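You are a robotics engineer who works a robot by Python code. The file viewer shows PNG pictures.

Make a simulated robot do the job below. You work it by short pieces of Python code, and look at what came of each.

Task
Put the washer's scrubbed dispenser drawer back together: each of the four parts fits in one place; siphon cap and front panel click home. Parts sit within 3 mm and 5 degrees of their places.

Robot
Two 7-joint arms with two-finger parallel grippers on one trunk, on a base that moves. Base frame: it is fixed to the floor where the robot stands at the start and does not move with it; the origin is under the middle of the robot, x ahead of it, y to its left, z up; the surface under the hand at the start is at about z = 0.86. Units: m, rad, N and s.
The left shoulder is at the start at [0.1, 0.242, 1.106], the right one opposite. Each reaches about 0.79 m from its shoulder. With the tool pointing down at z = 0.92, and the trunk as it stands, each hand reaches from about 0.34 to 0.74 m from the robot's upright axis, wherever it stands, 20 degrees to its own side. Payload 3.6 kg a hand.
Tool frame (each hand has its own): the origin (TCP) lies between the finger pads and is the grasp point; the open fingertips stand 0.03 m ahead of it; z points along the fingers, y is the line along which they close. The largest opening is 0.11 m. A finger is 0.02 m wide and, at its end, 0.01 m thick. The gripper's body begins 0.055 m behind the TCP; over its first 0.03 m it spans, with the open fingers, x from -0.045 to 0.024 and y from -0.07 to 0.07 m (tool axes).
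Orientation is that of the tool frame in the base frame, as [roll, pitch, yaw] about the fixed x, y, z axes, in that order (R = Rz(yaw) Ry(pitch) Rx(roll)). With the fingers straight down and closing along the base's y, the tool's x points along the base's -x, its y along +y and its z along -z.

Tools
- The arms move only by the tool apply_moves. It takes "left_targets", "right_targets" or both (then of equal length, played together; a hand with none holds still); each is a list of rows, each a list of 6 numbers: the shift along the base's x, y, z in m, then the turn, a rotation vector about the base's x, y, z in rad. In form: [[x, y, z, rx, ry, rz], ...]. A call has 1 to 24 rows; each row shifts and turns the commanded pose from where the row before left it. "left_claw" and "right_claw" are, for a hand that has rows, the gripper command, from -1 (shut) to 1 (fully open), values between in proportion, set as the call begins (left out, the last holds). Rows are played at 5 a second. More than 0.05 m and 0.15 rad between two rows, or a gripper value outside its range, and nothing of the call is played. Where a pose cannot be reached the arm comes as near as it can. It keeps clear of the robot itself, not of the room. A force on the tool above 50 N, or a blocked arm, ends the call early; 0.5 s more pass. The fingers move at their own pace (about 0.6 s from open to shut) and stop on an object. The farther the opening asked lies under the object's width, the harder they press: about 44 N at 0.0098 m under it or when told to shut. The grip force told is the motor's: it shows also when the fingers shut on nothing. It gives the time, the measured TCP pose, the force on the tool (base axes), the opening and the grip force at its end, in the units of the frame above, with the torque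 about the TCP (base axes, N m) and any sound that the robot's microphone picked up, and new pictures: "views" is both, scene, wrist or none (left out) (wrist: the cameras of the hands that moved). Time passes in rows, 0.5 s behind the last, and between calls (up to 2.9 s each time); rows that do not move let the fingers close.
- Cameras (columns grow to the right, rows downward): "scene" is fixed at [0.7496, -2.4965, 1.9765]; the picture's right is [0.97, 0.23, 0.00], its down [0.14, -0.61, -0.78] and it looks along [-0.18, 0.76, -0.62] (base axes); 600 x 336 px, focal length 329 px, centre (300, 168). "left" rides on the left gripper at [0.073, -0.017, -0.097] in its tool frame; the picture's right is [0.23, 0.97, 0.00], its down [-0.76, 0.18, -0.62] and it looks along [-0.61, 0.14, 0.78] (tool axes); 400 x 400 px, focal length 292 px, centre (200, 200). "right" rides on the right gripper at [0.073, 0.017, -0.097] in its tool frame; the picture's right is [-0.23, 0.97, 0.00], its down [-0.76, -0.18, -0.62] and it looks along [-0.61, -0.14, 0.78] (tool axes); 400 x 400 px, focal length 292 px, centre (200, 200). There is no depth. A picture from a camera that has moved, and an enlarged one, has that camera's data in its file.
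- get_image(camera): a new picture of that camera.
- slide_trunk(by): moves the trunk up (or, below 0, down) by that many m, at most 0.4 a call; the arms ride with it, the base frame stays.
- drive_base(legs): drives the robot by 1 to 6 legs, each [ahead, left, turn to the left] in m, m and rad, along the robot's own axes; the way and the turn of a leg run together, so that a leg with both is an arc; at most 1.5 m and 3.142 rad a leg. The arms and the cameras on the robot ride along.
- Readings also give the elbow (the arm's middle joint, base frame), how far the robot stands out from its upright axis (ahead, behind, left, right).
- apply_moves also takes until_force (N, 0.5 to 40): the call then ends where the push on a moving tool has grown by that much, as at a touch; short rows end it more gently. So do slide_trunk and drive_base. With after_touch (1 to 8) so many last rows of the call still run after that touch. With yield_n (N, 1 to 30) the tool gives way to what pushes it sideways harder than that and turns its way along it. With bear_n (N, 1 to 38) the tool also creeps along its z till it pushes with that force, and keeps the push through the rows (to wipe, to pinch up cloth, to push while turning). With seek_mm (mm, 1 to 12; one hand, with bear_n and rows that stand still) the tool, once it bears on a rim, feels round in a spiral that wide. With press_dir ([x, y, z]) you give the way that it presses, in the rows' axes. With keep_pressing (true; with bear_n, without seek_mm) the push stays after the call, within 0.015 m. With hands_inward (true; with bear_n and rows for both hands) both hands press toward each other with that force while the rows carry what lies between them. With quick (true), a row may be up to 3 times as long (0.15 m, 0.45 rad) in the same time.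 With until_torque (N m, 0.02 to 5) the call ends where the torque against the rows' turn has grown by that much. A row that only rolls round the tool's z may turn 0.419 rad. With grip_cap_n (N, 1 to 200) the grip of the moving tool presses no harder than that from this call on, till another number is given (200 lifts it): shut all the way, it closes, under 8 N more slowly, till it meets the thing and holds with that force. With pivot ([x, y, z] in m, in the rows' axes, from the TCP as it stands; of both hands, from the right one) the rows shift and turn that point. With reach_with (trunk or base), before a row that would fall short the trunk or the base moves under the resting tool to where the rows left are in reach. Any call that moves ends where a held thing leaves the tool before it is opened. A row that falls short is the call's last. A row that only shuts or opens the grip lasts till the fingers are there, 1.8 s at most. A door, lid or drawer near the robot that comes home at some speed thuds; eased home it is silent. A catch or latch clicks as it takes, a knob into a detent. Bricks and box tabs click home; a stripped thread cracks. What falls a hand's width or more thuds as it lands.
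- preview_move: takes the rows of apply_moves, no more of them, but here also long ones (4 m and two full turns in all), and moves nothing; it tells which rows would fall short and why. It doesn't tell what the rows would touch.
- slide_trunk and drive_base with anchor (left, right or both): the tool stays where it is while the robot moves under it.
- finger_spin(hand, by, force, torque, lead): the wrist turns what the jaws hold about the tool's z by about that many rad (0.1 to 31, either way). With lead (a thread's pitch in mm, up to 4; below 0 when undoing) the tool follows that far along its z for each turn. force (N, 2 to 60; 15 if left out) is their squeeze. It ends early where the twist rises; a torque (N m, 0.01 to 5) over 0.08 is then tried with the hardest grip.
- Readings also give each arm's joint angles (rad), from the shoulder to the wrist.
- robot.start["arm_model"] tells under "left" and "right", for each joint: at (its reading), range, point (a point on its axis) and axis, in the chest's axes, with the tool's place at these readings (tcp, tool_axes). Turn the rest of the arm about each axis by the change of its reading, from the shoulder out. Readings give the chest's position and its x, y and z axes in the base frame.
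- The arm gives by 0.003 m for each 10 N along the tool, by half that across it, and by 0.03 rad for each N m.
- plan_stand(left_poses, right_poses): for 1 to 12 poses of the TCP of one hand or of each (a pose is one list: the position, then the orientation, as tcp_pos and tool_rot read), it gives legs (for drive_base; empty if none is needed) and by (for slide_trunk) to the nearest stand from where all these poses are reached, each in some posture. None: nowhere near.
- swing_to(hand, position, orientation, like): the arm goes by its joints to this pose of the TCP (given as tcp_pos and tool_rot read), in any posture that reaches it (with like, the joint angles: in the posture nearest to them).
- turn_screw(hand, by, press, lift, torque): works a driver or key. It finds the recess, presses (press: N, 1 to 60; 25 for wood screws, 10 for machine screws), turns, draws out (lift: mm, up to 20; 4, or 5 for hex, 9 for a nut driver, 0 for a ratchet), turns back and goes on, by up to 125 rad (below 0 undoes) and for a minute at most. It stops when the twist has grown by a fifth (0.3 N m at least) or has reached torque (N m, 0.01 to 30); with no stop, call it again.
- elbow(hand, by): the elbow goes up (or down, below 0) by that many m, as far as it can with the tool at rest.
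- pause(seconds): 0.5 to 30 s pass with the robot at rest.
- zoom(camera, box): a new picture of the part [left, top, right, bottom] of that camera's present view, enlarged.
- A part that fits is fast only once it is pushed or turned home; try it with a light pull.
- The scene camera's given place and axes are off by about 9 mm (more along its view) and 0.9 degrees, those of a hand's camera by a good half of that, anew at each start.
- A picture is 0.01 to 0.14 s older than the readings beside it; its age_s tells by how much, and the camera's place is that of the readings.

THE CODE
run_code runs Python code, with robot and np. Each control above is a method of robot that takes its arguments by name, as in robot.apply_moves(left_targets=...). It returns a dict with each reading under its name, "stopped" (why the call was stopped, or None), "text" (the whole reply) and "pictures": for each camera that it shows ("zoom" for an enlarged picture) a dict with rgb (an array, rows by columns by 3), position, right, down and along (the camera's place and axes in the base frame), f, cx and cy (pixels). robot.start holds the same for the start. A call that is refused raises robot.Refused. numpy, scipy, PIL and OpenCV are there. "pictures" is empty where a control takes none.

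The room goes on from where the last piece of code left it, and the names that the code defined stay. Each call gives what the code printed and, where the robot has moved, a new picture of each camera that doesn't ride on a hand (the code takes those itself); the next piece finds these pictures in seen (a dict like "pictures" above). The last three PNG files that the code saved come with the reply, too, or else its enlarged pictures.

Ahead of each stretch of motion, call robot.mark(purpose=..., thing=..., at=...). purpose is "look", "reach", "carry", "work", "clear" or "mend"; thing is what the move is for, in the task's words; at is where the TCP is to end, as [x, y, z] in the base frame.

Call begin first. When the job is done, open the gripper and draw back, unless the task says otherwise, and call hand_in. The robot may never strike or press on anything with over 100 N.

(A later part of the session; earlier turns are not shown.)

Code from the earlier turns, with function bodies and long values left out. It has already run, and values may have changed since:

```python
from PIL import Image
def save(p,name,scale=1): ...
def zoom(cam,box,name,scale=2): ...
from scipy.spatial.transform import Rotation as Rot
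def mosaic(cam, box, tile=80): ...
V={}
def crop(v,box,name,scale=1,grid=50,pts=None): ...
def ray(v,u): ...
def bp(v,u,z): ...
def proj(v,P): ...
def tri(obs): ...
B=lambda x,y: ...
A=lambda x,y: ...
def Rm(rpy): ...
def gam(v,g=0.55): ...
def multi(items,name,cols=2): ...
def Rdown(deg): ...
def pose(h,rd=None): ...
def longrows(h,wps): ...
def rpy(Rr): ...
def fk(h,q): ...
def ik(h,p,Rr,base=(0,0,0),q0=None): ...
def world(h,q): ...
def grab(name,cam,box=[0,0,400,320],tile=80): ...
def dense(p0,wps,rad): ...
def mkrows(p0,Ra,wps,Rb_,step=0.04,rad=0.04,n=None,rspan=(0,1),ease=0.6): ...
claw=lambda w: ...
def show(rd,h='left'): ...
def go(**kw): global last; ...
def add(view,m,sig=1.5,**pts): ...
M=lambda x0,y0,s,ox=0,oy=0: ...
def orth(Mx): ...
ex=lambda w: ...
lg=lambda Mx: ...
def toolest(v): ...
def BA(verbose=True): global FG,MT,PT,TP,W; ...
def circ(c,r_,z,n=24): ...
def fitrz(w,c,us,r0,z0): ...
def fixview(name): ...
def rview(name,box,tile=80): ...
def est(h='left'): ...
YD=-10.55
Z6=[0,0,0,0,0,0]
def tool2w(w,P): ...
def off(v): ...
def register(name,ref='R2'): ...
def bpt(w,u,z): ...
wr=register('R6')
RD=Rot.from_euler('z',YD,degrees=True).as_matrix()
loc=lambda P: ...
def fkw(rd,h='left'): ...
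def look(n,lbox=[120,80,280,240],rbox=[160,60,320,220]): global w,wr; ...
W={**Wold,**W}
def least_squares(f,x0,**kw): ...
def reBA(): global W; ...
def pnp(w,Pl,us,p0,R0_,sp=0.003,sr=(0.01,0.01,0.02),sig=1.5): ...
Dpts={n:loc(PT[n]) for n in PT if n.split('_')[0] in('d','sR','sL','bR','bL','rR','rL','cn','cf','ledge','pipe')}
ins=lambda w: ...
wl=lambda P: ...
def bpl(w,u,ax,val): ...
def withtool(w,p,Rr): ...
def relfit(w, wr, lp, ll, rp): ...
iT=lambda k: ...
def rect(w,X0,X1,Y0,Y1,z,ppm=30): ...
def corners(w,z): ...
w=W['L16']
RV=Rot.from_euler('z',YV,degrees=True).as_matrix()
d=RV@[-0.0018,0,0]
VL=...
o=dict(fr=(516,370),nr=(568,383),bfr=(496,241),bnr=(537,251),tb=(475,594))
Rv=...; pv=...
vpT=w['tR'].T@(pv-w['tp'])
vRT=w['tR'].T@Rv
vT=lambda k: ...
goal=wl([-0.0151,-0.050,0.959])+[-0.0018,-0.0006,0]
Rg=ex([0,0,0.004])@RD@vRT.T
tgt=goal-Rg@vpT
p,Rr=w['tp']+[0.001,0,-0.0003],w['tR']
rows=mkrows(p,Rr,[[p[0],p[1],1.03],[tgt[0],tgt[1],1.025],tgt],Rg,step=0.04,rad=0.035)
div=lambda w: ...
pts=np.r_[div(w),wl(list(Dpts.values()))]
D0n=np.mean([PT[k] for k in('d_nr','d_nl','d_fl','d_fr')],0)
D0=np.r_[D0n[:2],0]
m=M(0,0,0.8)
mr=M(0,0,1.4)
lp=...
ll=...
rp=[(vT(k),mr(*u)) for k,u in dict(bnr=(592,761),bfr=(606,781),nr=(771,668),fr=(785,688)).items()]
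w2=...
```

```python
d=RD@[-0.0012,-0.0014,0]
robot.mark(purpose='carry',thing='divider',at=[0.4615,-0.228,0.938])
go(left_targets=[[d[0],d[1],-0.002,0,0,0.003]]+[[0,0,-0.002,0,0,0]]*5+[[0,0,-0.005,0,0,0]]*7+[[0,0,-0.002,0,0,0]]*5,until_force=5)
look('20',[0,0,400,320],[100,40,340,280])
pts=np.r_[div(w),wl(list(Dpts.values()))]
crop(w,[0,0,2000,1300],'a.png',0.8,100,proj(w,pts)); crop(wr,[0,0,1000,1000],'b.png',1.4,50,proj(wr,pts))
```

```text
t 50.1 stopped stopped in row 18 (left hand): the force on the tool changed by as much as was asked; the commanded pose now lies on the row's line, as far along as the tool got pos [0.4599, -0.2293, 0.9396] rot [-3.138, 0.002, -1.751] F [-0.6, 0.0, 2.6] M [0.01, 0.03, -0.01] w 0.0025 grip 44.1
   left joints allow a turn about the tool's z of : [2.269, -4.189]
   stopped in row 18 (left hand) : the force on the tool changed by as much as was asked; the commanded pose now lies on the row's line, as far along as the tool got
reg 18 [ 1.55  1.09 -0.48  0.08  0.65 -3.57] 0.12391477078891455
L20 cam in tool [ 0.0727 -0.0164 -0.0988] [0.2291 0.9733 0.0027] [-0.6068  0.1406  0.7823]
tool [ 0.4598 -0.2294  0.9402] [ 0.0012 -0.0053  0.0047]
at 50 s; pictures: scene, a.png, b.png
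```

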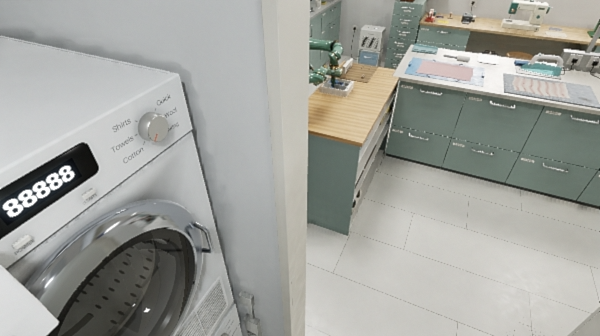

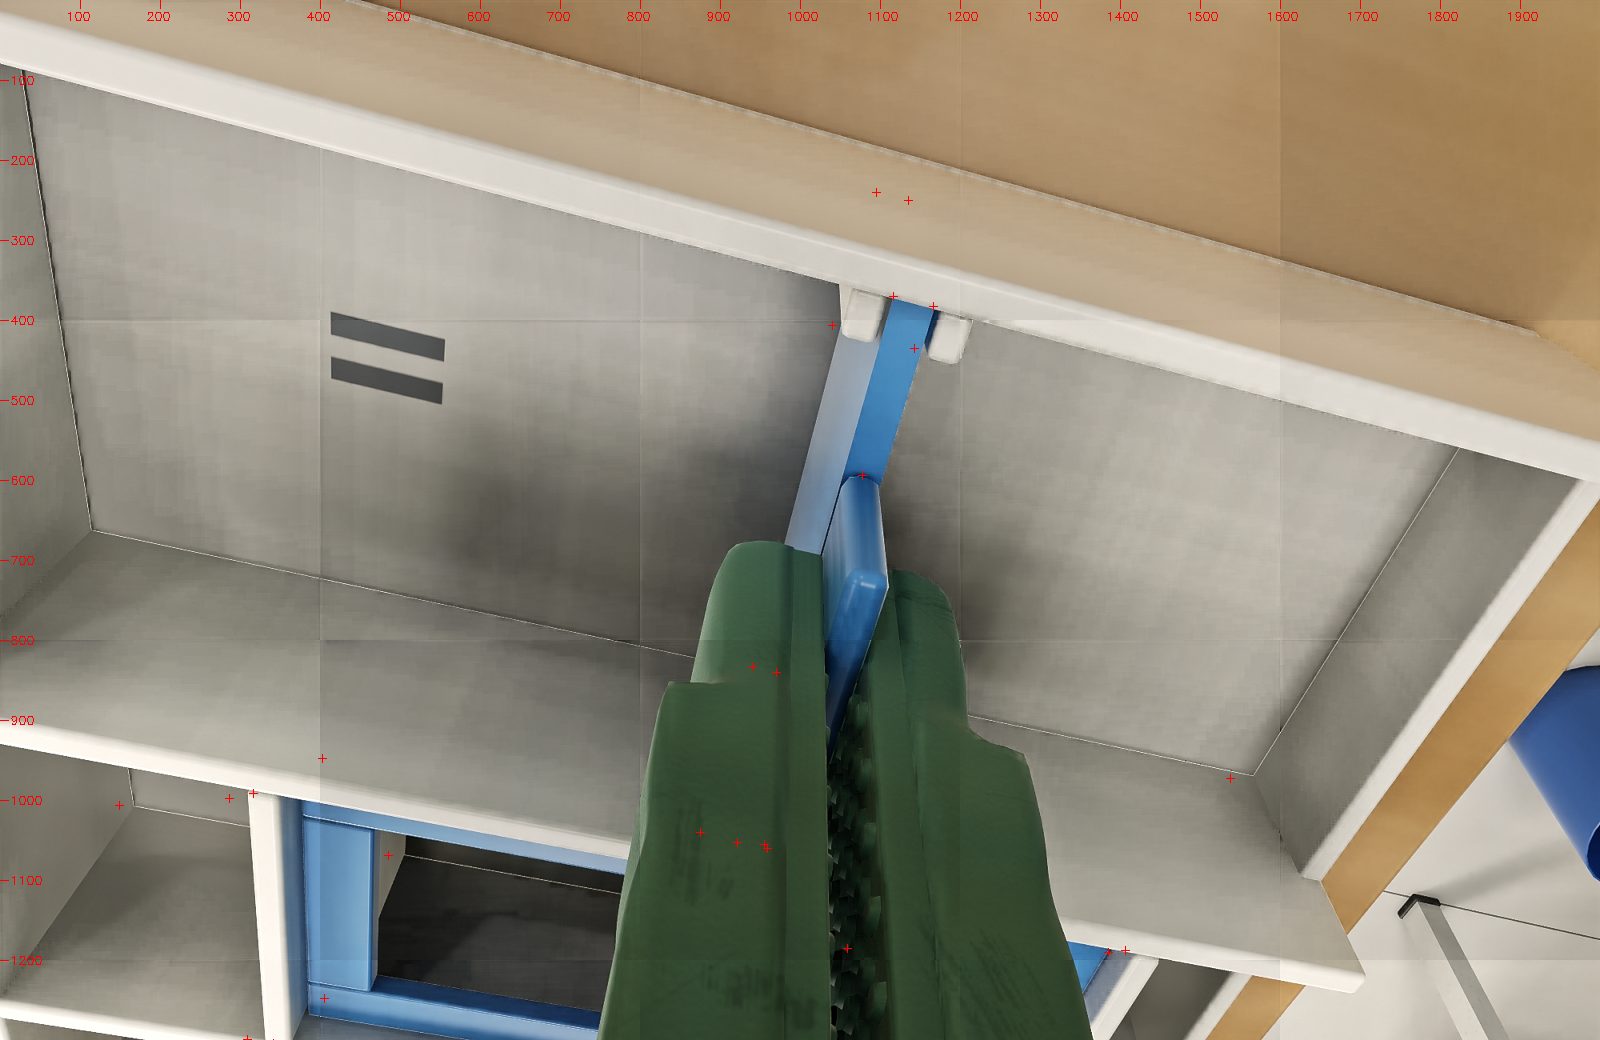

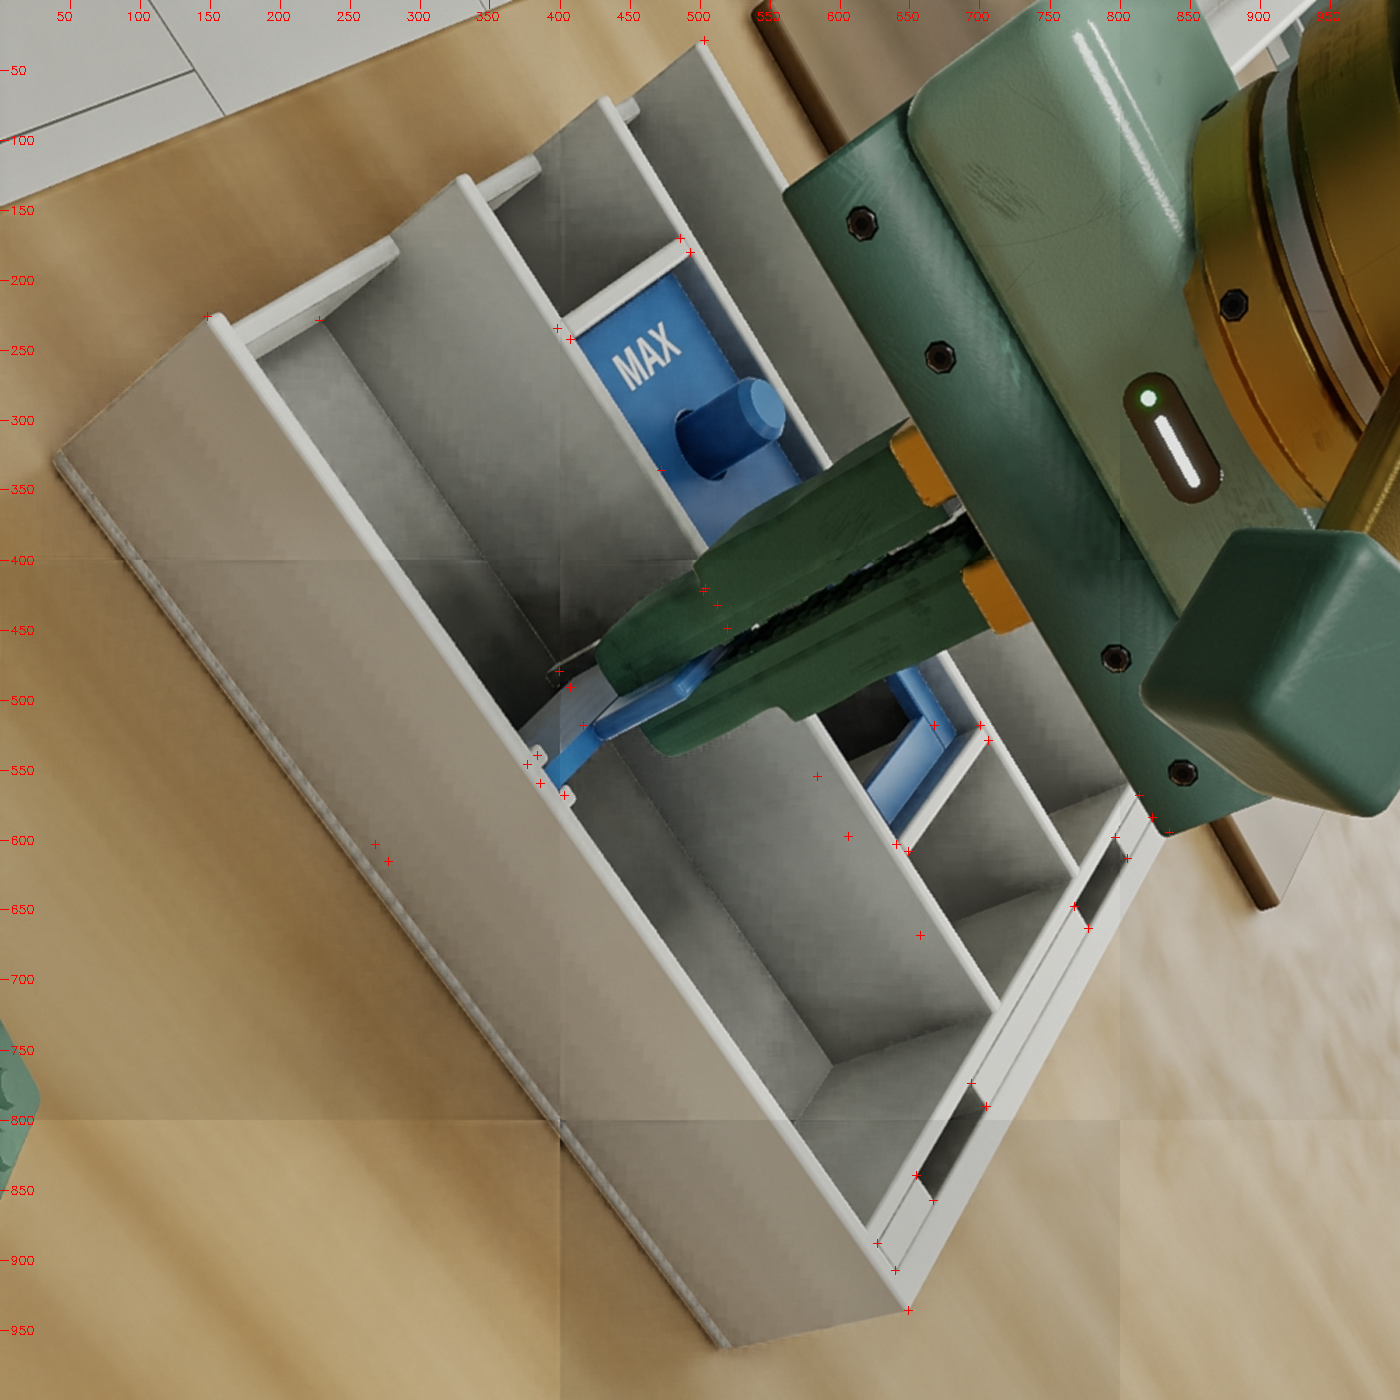

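```python
crop(gam(V['L0'],0.9),[680,770,1360,1190],'a.png',2.4,50)
crop(gam(V['R2'],0.9),[1200,110,1490,370],'b.png',4.5,20)
z=robot.zoom(camera='scene',box=[334,54,359,79])['pictures']['zoom']; save(z,'c.png',2)
```

```text
at 50 s; pictures: a.png, b.png, c.png
```

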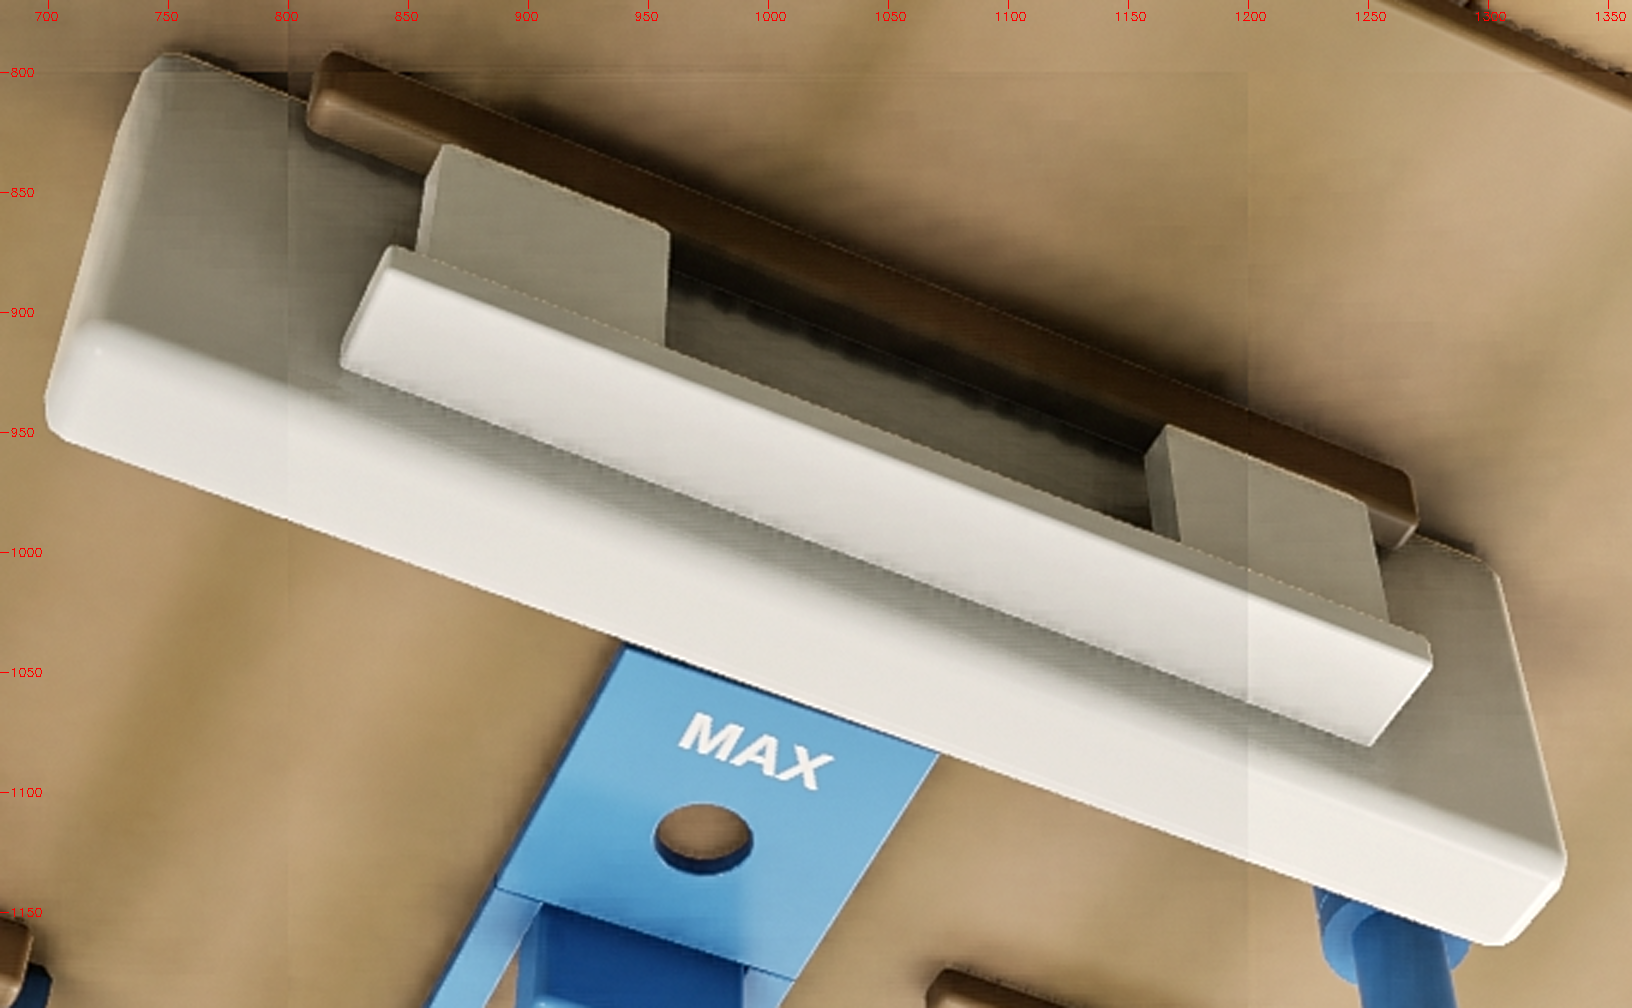

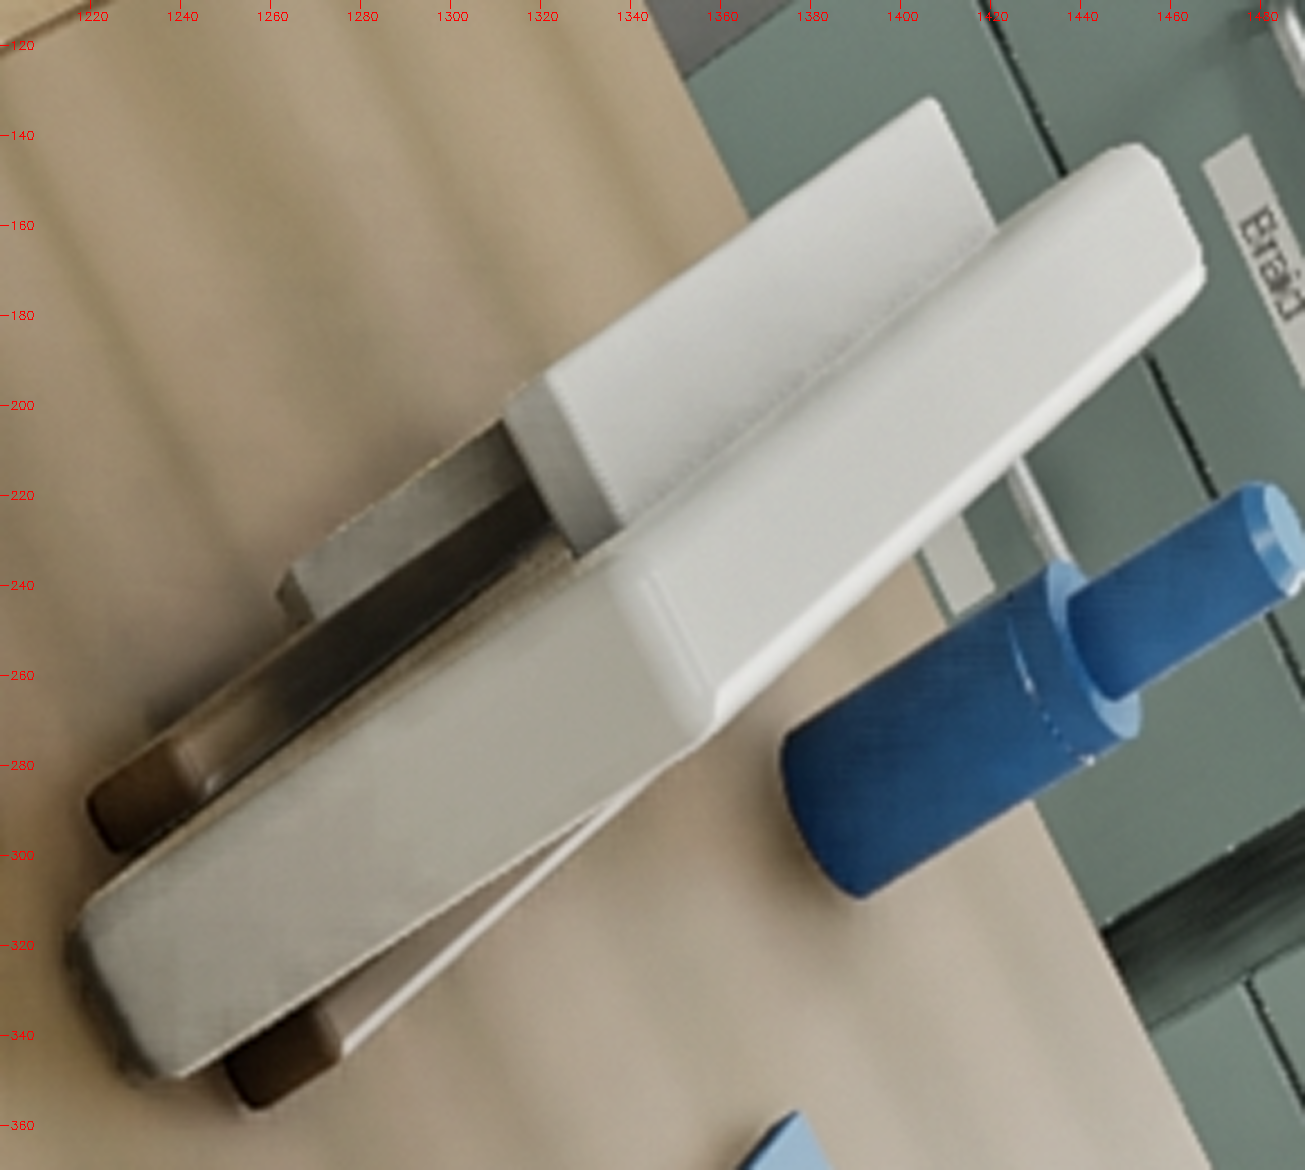

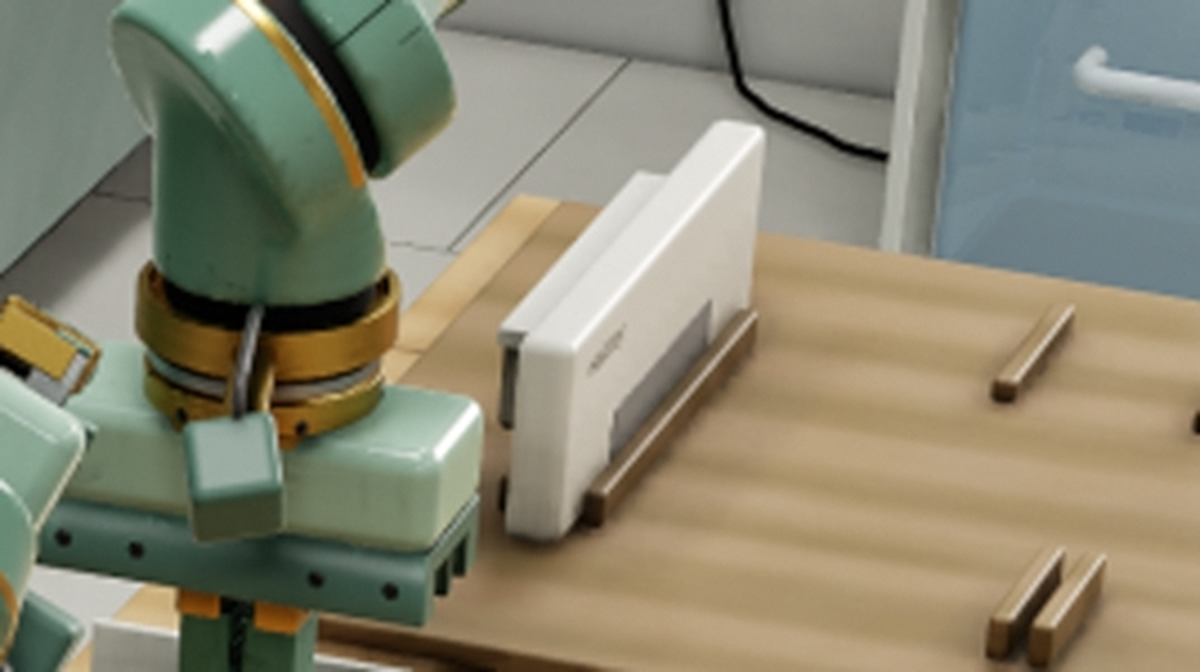

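```python
ma=M(680,770,2.4); mb=M(1200,110,4.5)
Q={}
for n,(a,b) in dict(l_nr=((384,267),(545,372)),l_nrb=((392,243),(497,420)),l_nl=((1435,660),(935,93)),t_nr=((443,146),(291,568)),l_fr=((339,366),(628,527))).items():
    Q[n],e=tri([(W['L0'],np.array(ma(*a))),(W['R2'],np.array(mb(*b)))]); print(n,Q[n],e)
e=Q['l_nl']-Q['l_nr']; YP=np.degrees(np.arctan2(e[1],e[0]))-90; RP=Rot.from_euler('z',YP,degrees=True).as_matrix(); P0=(Q['l_nl']+Q['l_nr'])/2; P0[2]=0; print(YP,P0,np.linalg.norm(e))
def bpp(w,u,ax,val):
    o,d=ray(w,u); o=(o-P0)@RP; d=d@RP; return o+d*(val-o[ax])/d[ax]
for n in Q: print(n,(Q[n]-P0)@RP)
zt=Q['t_nr'][2]
for u in [(443,146),(427,178),(670,233),(1167,427),(1145,456),(1366,503)]: print('tongue',bpp(W['L0'],ma(*u),2,zt))
zl=Q['l_nr'][2]
for u in [(339,366),(1370,747)]: print('ledge far',bpp(W['L0'],ma(*u),2,zl))
for z in (0.935,0.937,0.939):
    print(z,'L0 far top',bpp(W['L0'],ma(200,488),2,z),bpp(W['L0'],ma(1400,912),2,z),'L2',bpp(W['L2'],M(1080,420,2,0,700)(350,990),2,z),bpp(W['L2'],M(1080,420,2,0,700)(140,1201),2,z),'R2',bpp(W['R2'],mb(1183,205),2,z))
print('bottom',bpp(W['R2'],mb(72,912),1,-0.1),bpp(W['R2'],mb(180,1078),1,-0.1),bpp(W['R2'],mb(700,740),1,-0.1), 'L0 side',bpp(W['L0'],ma(85,250),0,0.032),bpp(W['L0'],ma(1530,700),0,0.017))
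```

```text
l_nr [0.4846 0.1354 0.922 ] [array([ 0., -0.]), array([0., 0.])]
l_nrb [0.4856 0.1359 0.9159] [array([-0.1,  0.7]), array([-0.5, -0.2])]
l_nl [0.5116 0.2725 0.9225] [array([-0.3,  1.5]), array([-0.9, -0.3])]
t_nr [0.487  0.1402 0.8914] [array([-0. ,  0.3]), array([-0.2, -0.1])]
l_fr [0.4996 0.1327 0.9223] [array([-0. ,  0.2]), array([-0.1, -0. ])]
-11.132172797712684 [0.4981 0.2039 0.    ] 0.13971433230271912
l_nr [-0.     -0.0699  0.922 ]
l_nrb [ 0.0009 -0.0692  0.9159]
l_nl [0.     0.0699 0.9225]
t_nr [ 0.0014 -0.0647  0.8914]
l_fr [ 0.0152 -0.0696  0.9223]
tongue [ 0.0013 -0.0647  0.8914]
tongue [ 0.0064 -0.0648  0.8914]
tongue [ 0.0012 -0.0346  0.8914]
tongue [0.0014 0.0356 0.8914]
tongue [0.0067 0.0353 0.8914]
tongue [0.0013 0.0653 0.8914]
ledge far [ 0.0153 -0.0696  0.922 ]
ledge far [0.0158 0.0702 0.922 ]
0.935 L0 far top [ 0.029  -0.0801  0.935 ] [0.0291 0.0808 0.935 ] L2 [0.0173 0.0804 0.935 ] [0.0258 0.0974 0.935 ] R2 [0.0243 0.0888 0.935 ]
0.937 L0 far top [ 0.0274 -0.0804  0.937 ] [0.0275 0.0795 0.937 ] L2 [0.0178 0.0797 0.937 ] [0.0263 0.0965 0.937 ] R2 [0.0241 0.081  0.937 ]
0.939 L0 far top [ 0.0258 -0.0807  0.939 ] [0.0259 0.0782 0.939 ] L2 [0.0183 0.0789 0.939 ] [0.0267 0.0956 0.939 ] R2 [0.0238 0.0733 0.939 ]
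bottom [ 0.0151 -0.1     0.8721] [ 0.033  -0.1     0.8737] [ 0.0327 -0.1     0.93  ] L0 side [ 0.032  -0.0996  0.8947] [0.017  0.0995 0.8978]
at 50 s; pictures: none, as the robot has not moved
```

```python
pc=P0+RP@[0.024,0.0002,0]
robot.mark(purpose='clear',thing='divider',at=[0.46,-0.229,1.0])
go(left_targets=[[0,0,0.0005,0,0,0]],left_claw=claw(0.036))
p,Rr=est(); tgt=[pc[0],pc[1],0.995]
robot.mark(purpose='reach',thing='front panel',at=[pc[0],pc[1],0.953])
rows=mkrows(p,Rr,[[p[0],p[1],1.015],tgt],Rdown(90+YP),step=0.045,rad=0.03,rspan=(0.2,1))
go(left_targets=rows+[Z6])
look('21',[0,0,400,320],[100,0,340,240])
pw=lambda P:P0+np.asarray(P)@RP.T
PM=[[x,y,.9222] for x in (0,.015) for y in(-.07,-.035,0,.035,.07)]+[[x,y,.932] for x in (.015,.033) for y in(-.1,-.05,0,.05,.1)]
crop(w,[0,0,2000,1400],'a.png',0.8,100,proj(w,pw(PM))); crop(wr,[0,0,1200,1200],'b.png',1.2,50,proj(wr,pw(PM)))
```

```text
t 50.6 stopped None pos [0.4579, -0.2282, 0.9393] rot [-3.138, 0.003, -1.751] F [-0.2, 0.1, 0.1] M [0.05, -0.03, 0.01] w 0.0355 grip 0.1
   left joints allow a turn about the tool's z of : [2.269, -4.189]
t 54.0 stopped None pos [0.5215, 0.1987, 0.994] rot [-3.138, -0.005, -1.762] F [0.3, -0.9, 0.3] M [0.0, -0.02, 0.03] w 0.0355 grip 0.0
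   left joints allow a turn about the tool's z of : [1.047, -5.236]
reg 25 [ 4.64  0.14 -1.42  3.18  3.05  2.44] 0.5882555313826003
L21 cam in tool [ 0.0712 -0.0169 -0.0974] [ 0.228   0.9736 -0.0003] [-0.6072  0.1424  0.7817]
tool [0.5216 0.1993 0.994 ] [-0.0052 -0.0025 -0.0069]
at 54 s; pictures: scene, a.png, b.png
```

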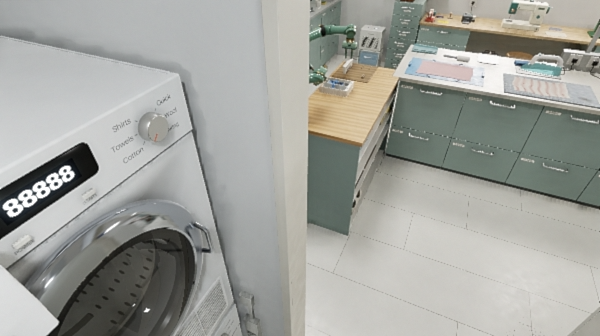

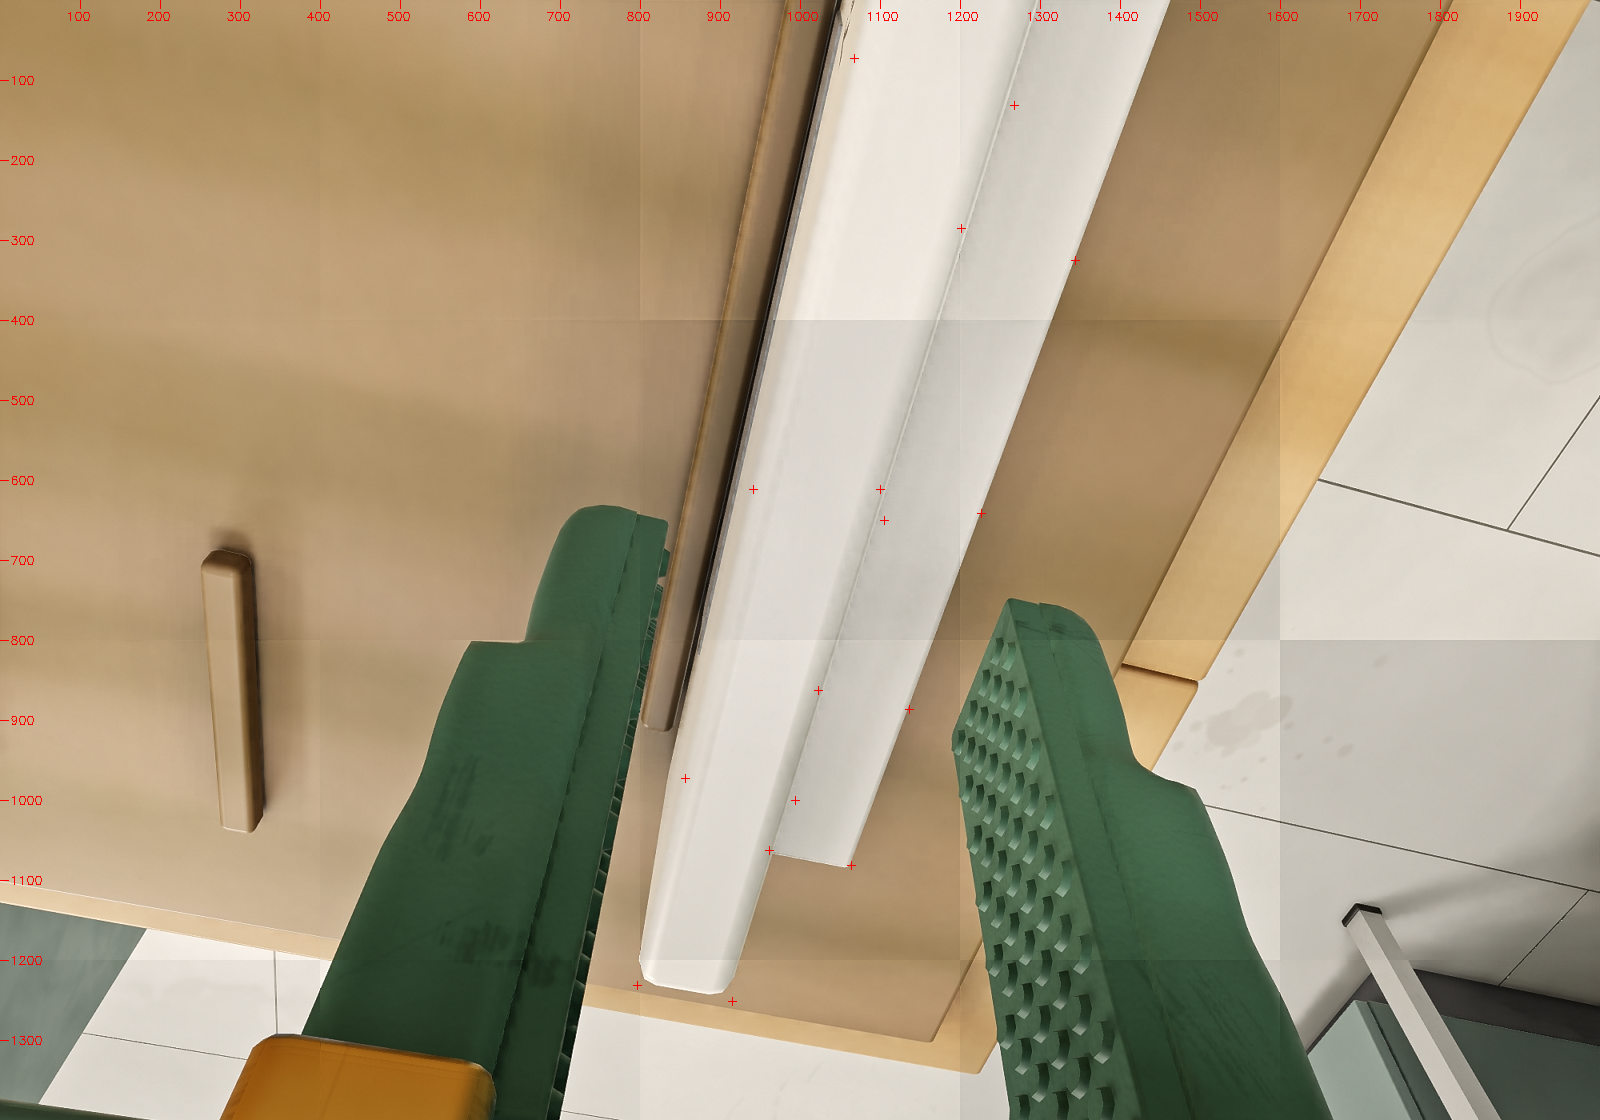

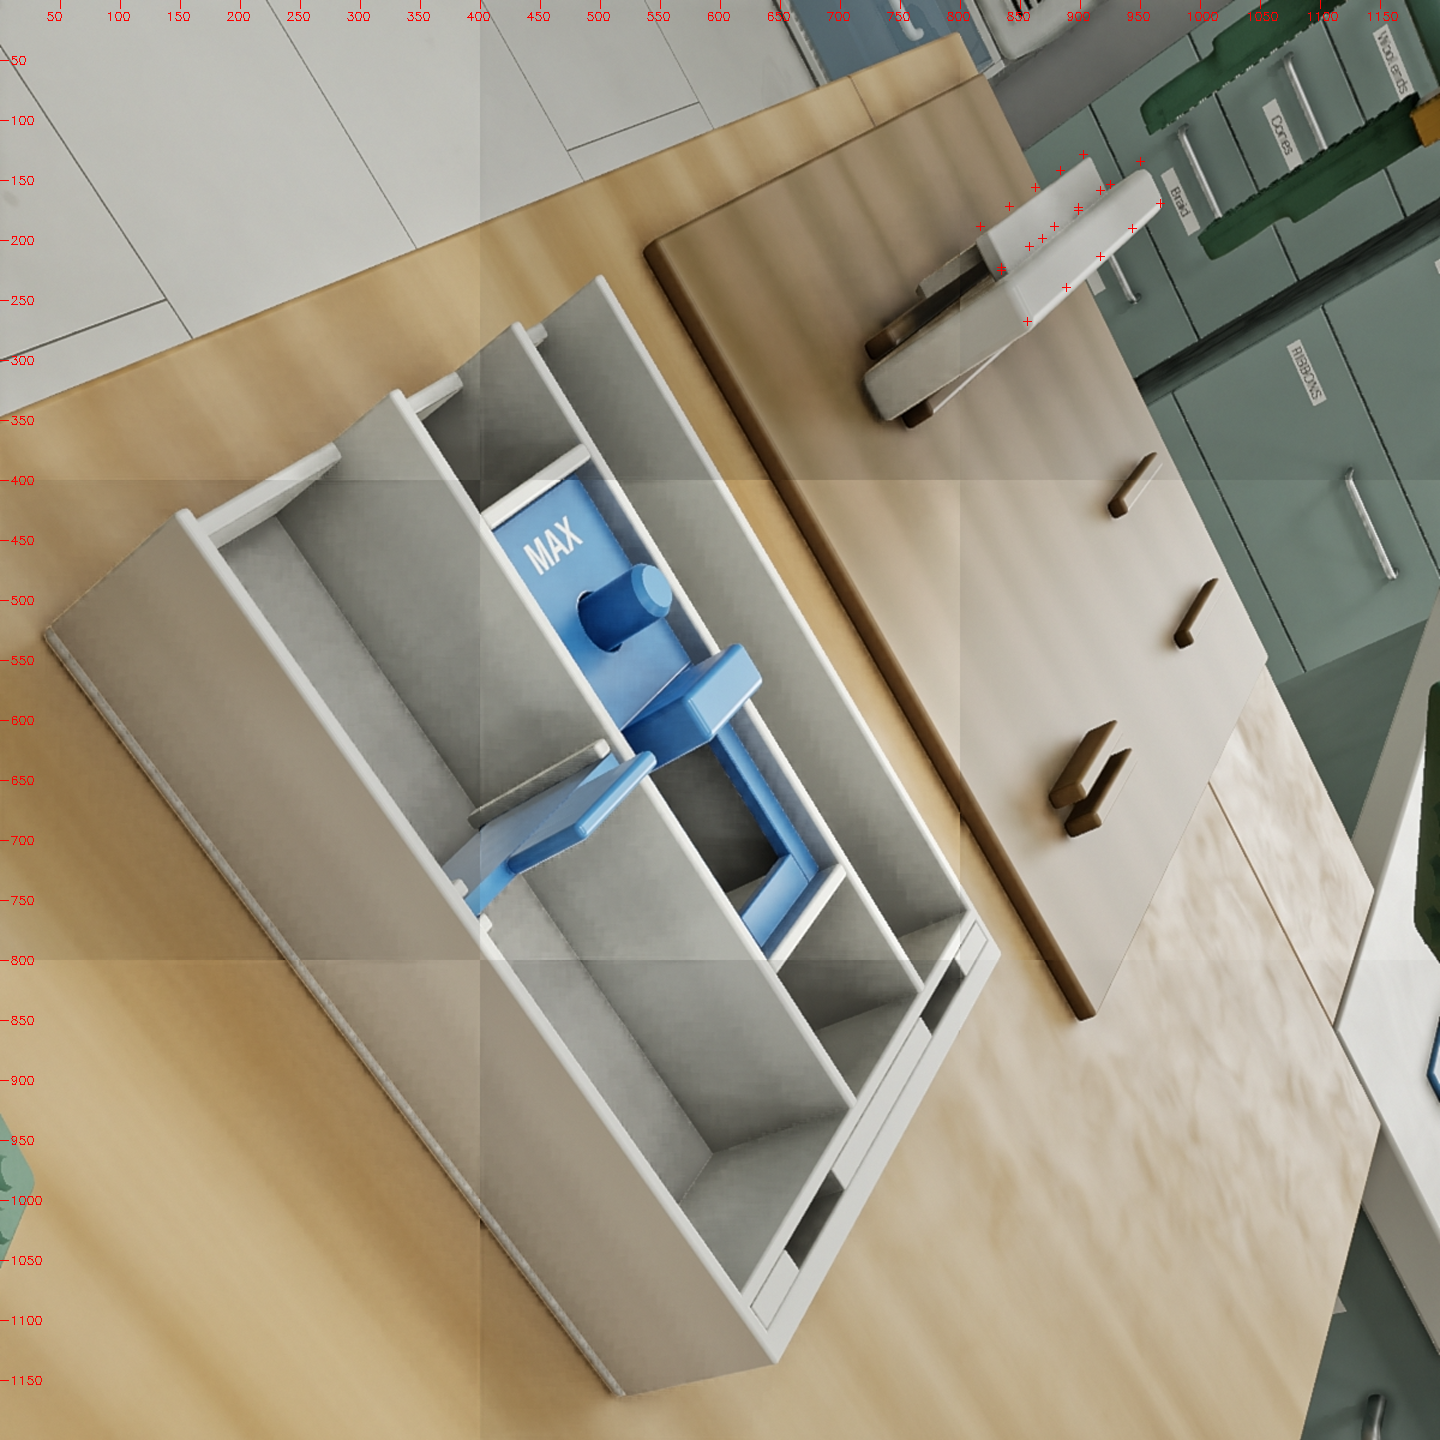

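```python
p,Rr=w['tp'],w['tR']; tgt=np.array([pc[0],pc[1],0.9528]); print(tgt-p,lg(Rr@Rdown(90+YP).T))
rows=mkrows(p,Rr,[tgt],ex(-0.6*lg(Rr@Rdown(90+YP).T))@Rr,step=0.014)
go(left_targets=rows+[Z6])
look('22',[0,0,400,320],[240,0,320,80])
print('rel',(w['tp']-P0)@RP,lg(w['tR']@Rdown(90+YP).T))
crop(w,[0,0,2000,1600],'a.png',0.7,100,proj(w,pw(PM))); crop(wr,[0,0,400,400],'b.png',3,50)
```

```text
[ 0.0001  0.0002 -0.0412] [-0.0052 -0.0024  0.0033]
t 55.5 stopped None pos [0.5215, 0.1999, 0.9533] rot [-3.137, -0.003, -1.758] F [0.4, 0.2, 0.5] M [0.01, 0.03, 0.01] w 0.0355 grip 0.1
   left joints allow a turn about the tool's z of : [1.222, -5.236]
few
L22 cam in tool [ 0.0725 -0.0166 -0.0974] [ 0.2255  0.9743 -0.0006] [-0.6071  0.1411  0.7819]
tool [0.5214 0.2    0.9533] [-0.0037 -0.0037 -0.0041]
rel [0.0236 0.0006 0.9533] [-0.0037 -0.0037  0.006 ]
at 55 s; pictures: scene, a.png, b.png
```

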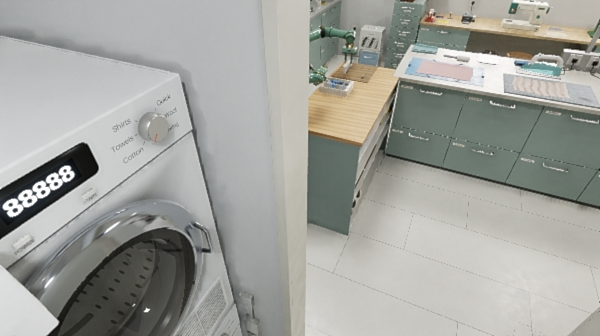

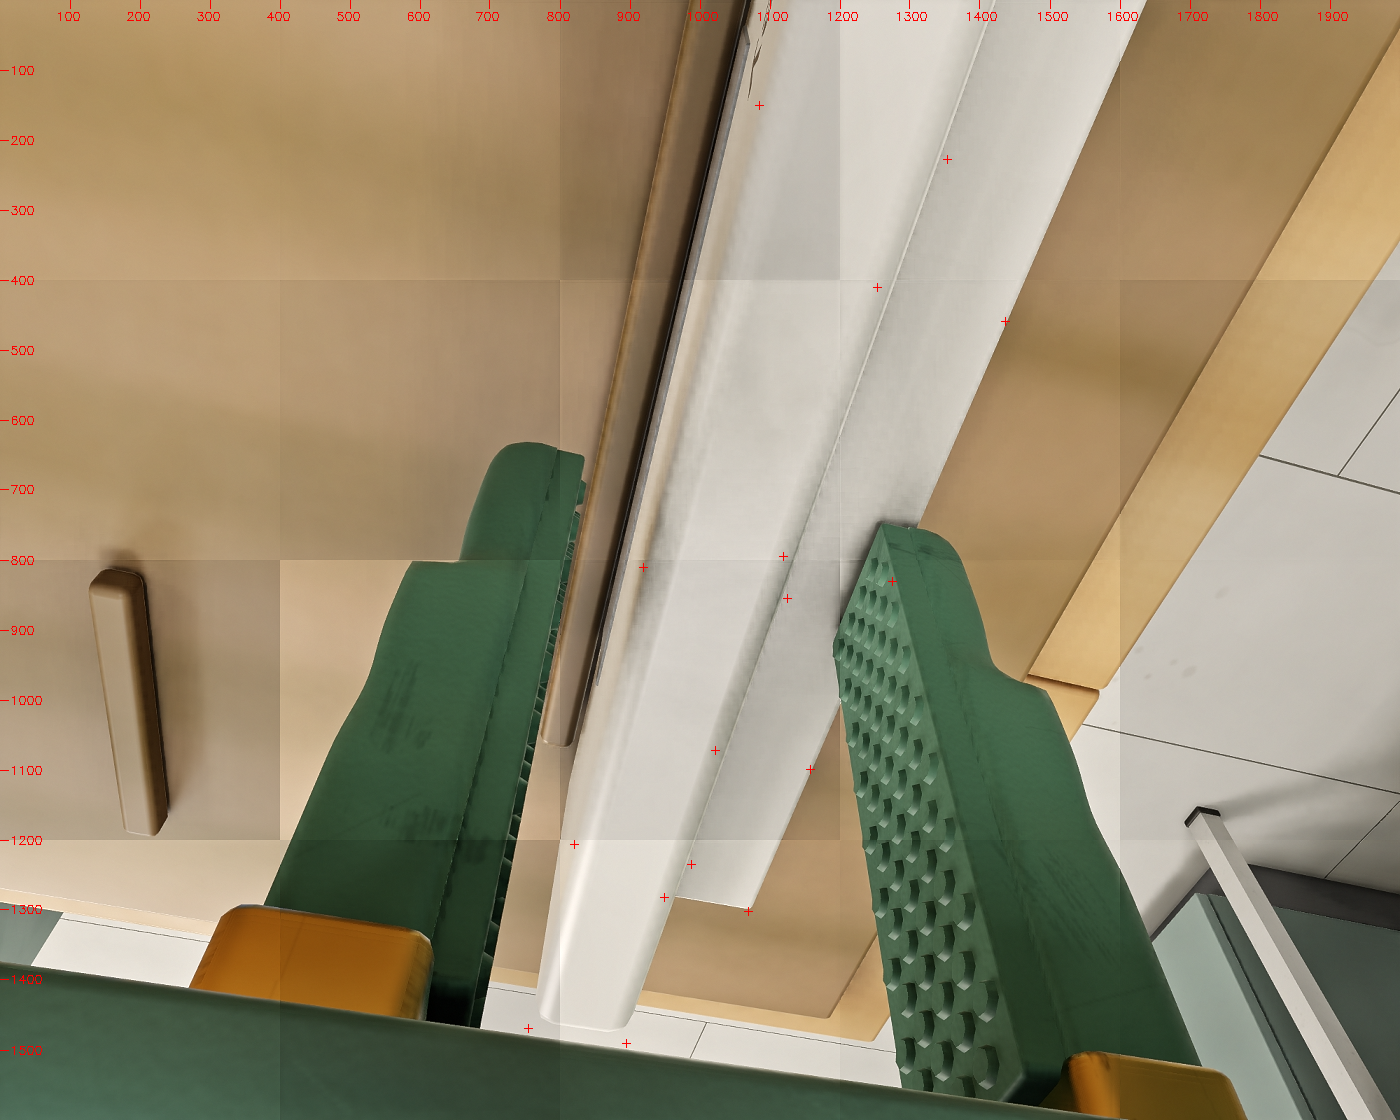

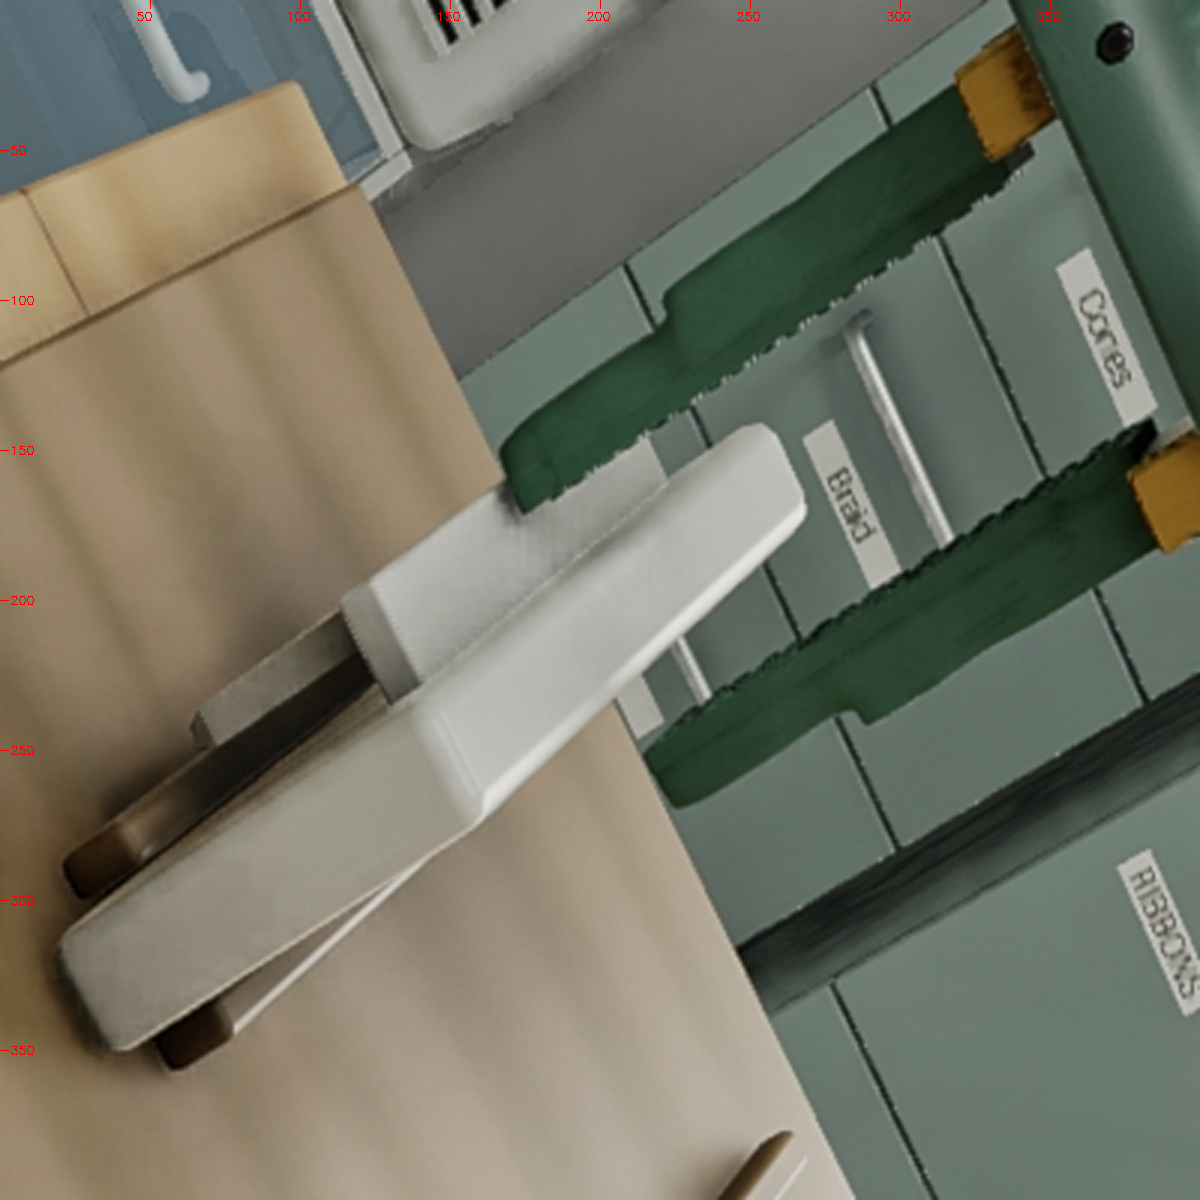

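```python
go(left_targets=[[0.0002,0,-0.0007,0,0,-0.002],Z6,Z6],left_claw=-1)
look('23',[0,0,400,320],[240,0,320,80])
print('rel',(w['tp']-P0)@RP,lg(w['tR']@Rdown(90+YP).T))
crop(w,[0,0,2000,1600],'a.png',0.7,100,proj(w,pw(PM))); crop(wr,[0,0,400,400],'b.png',3,50)
```

```text
t 56.1 stopped None pos [0.5237, 0.2008, 0.9536] rot [-3.136, -0.004, -1.768] F [1.0, 0.6, 0.0] M [-0.01, -0.03, 0.01] w 0.0171 grip 44.0
   left_mean force : [-0.01, 0.17, 0.98]
   right_mean force : [0.24, -0.17, -0.41]
   left joints allow a turn about the tool's z of : [1.222, -4.887]
few
L23 cam in tool [ 0.074  -0.0159 -0.098 ] [ 0.2283  0.9737 -0.0002] [-0.6079  0.1426  0.7811]
tool [0.5231 0.2002 0.9539] [-0.0042 -0.0046 -0.0127]
rel [0.0252 0.0012 0.9539] [-0.0042 -0.0046 -0.0026]
at 56 s; pictures: scene, a.png, b.png
```

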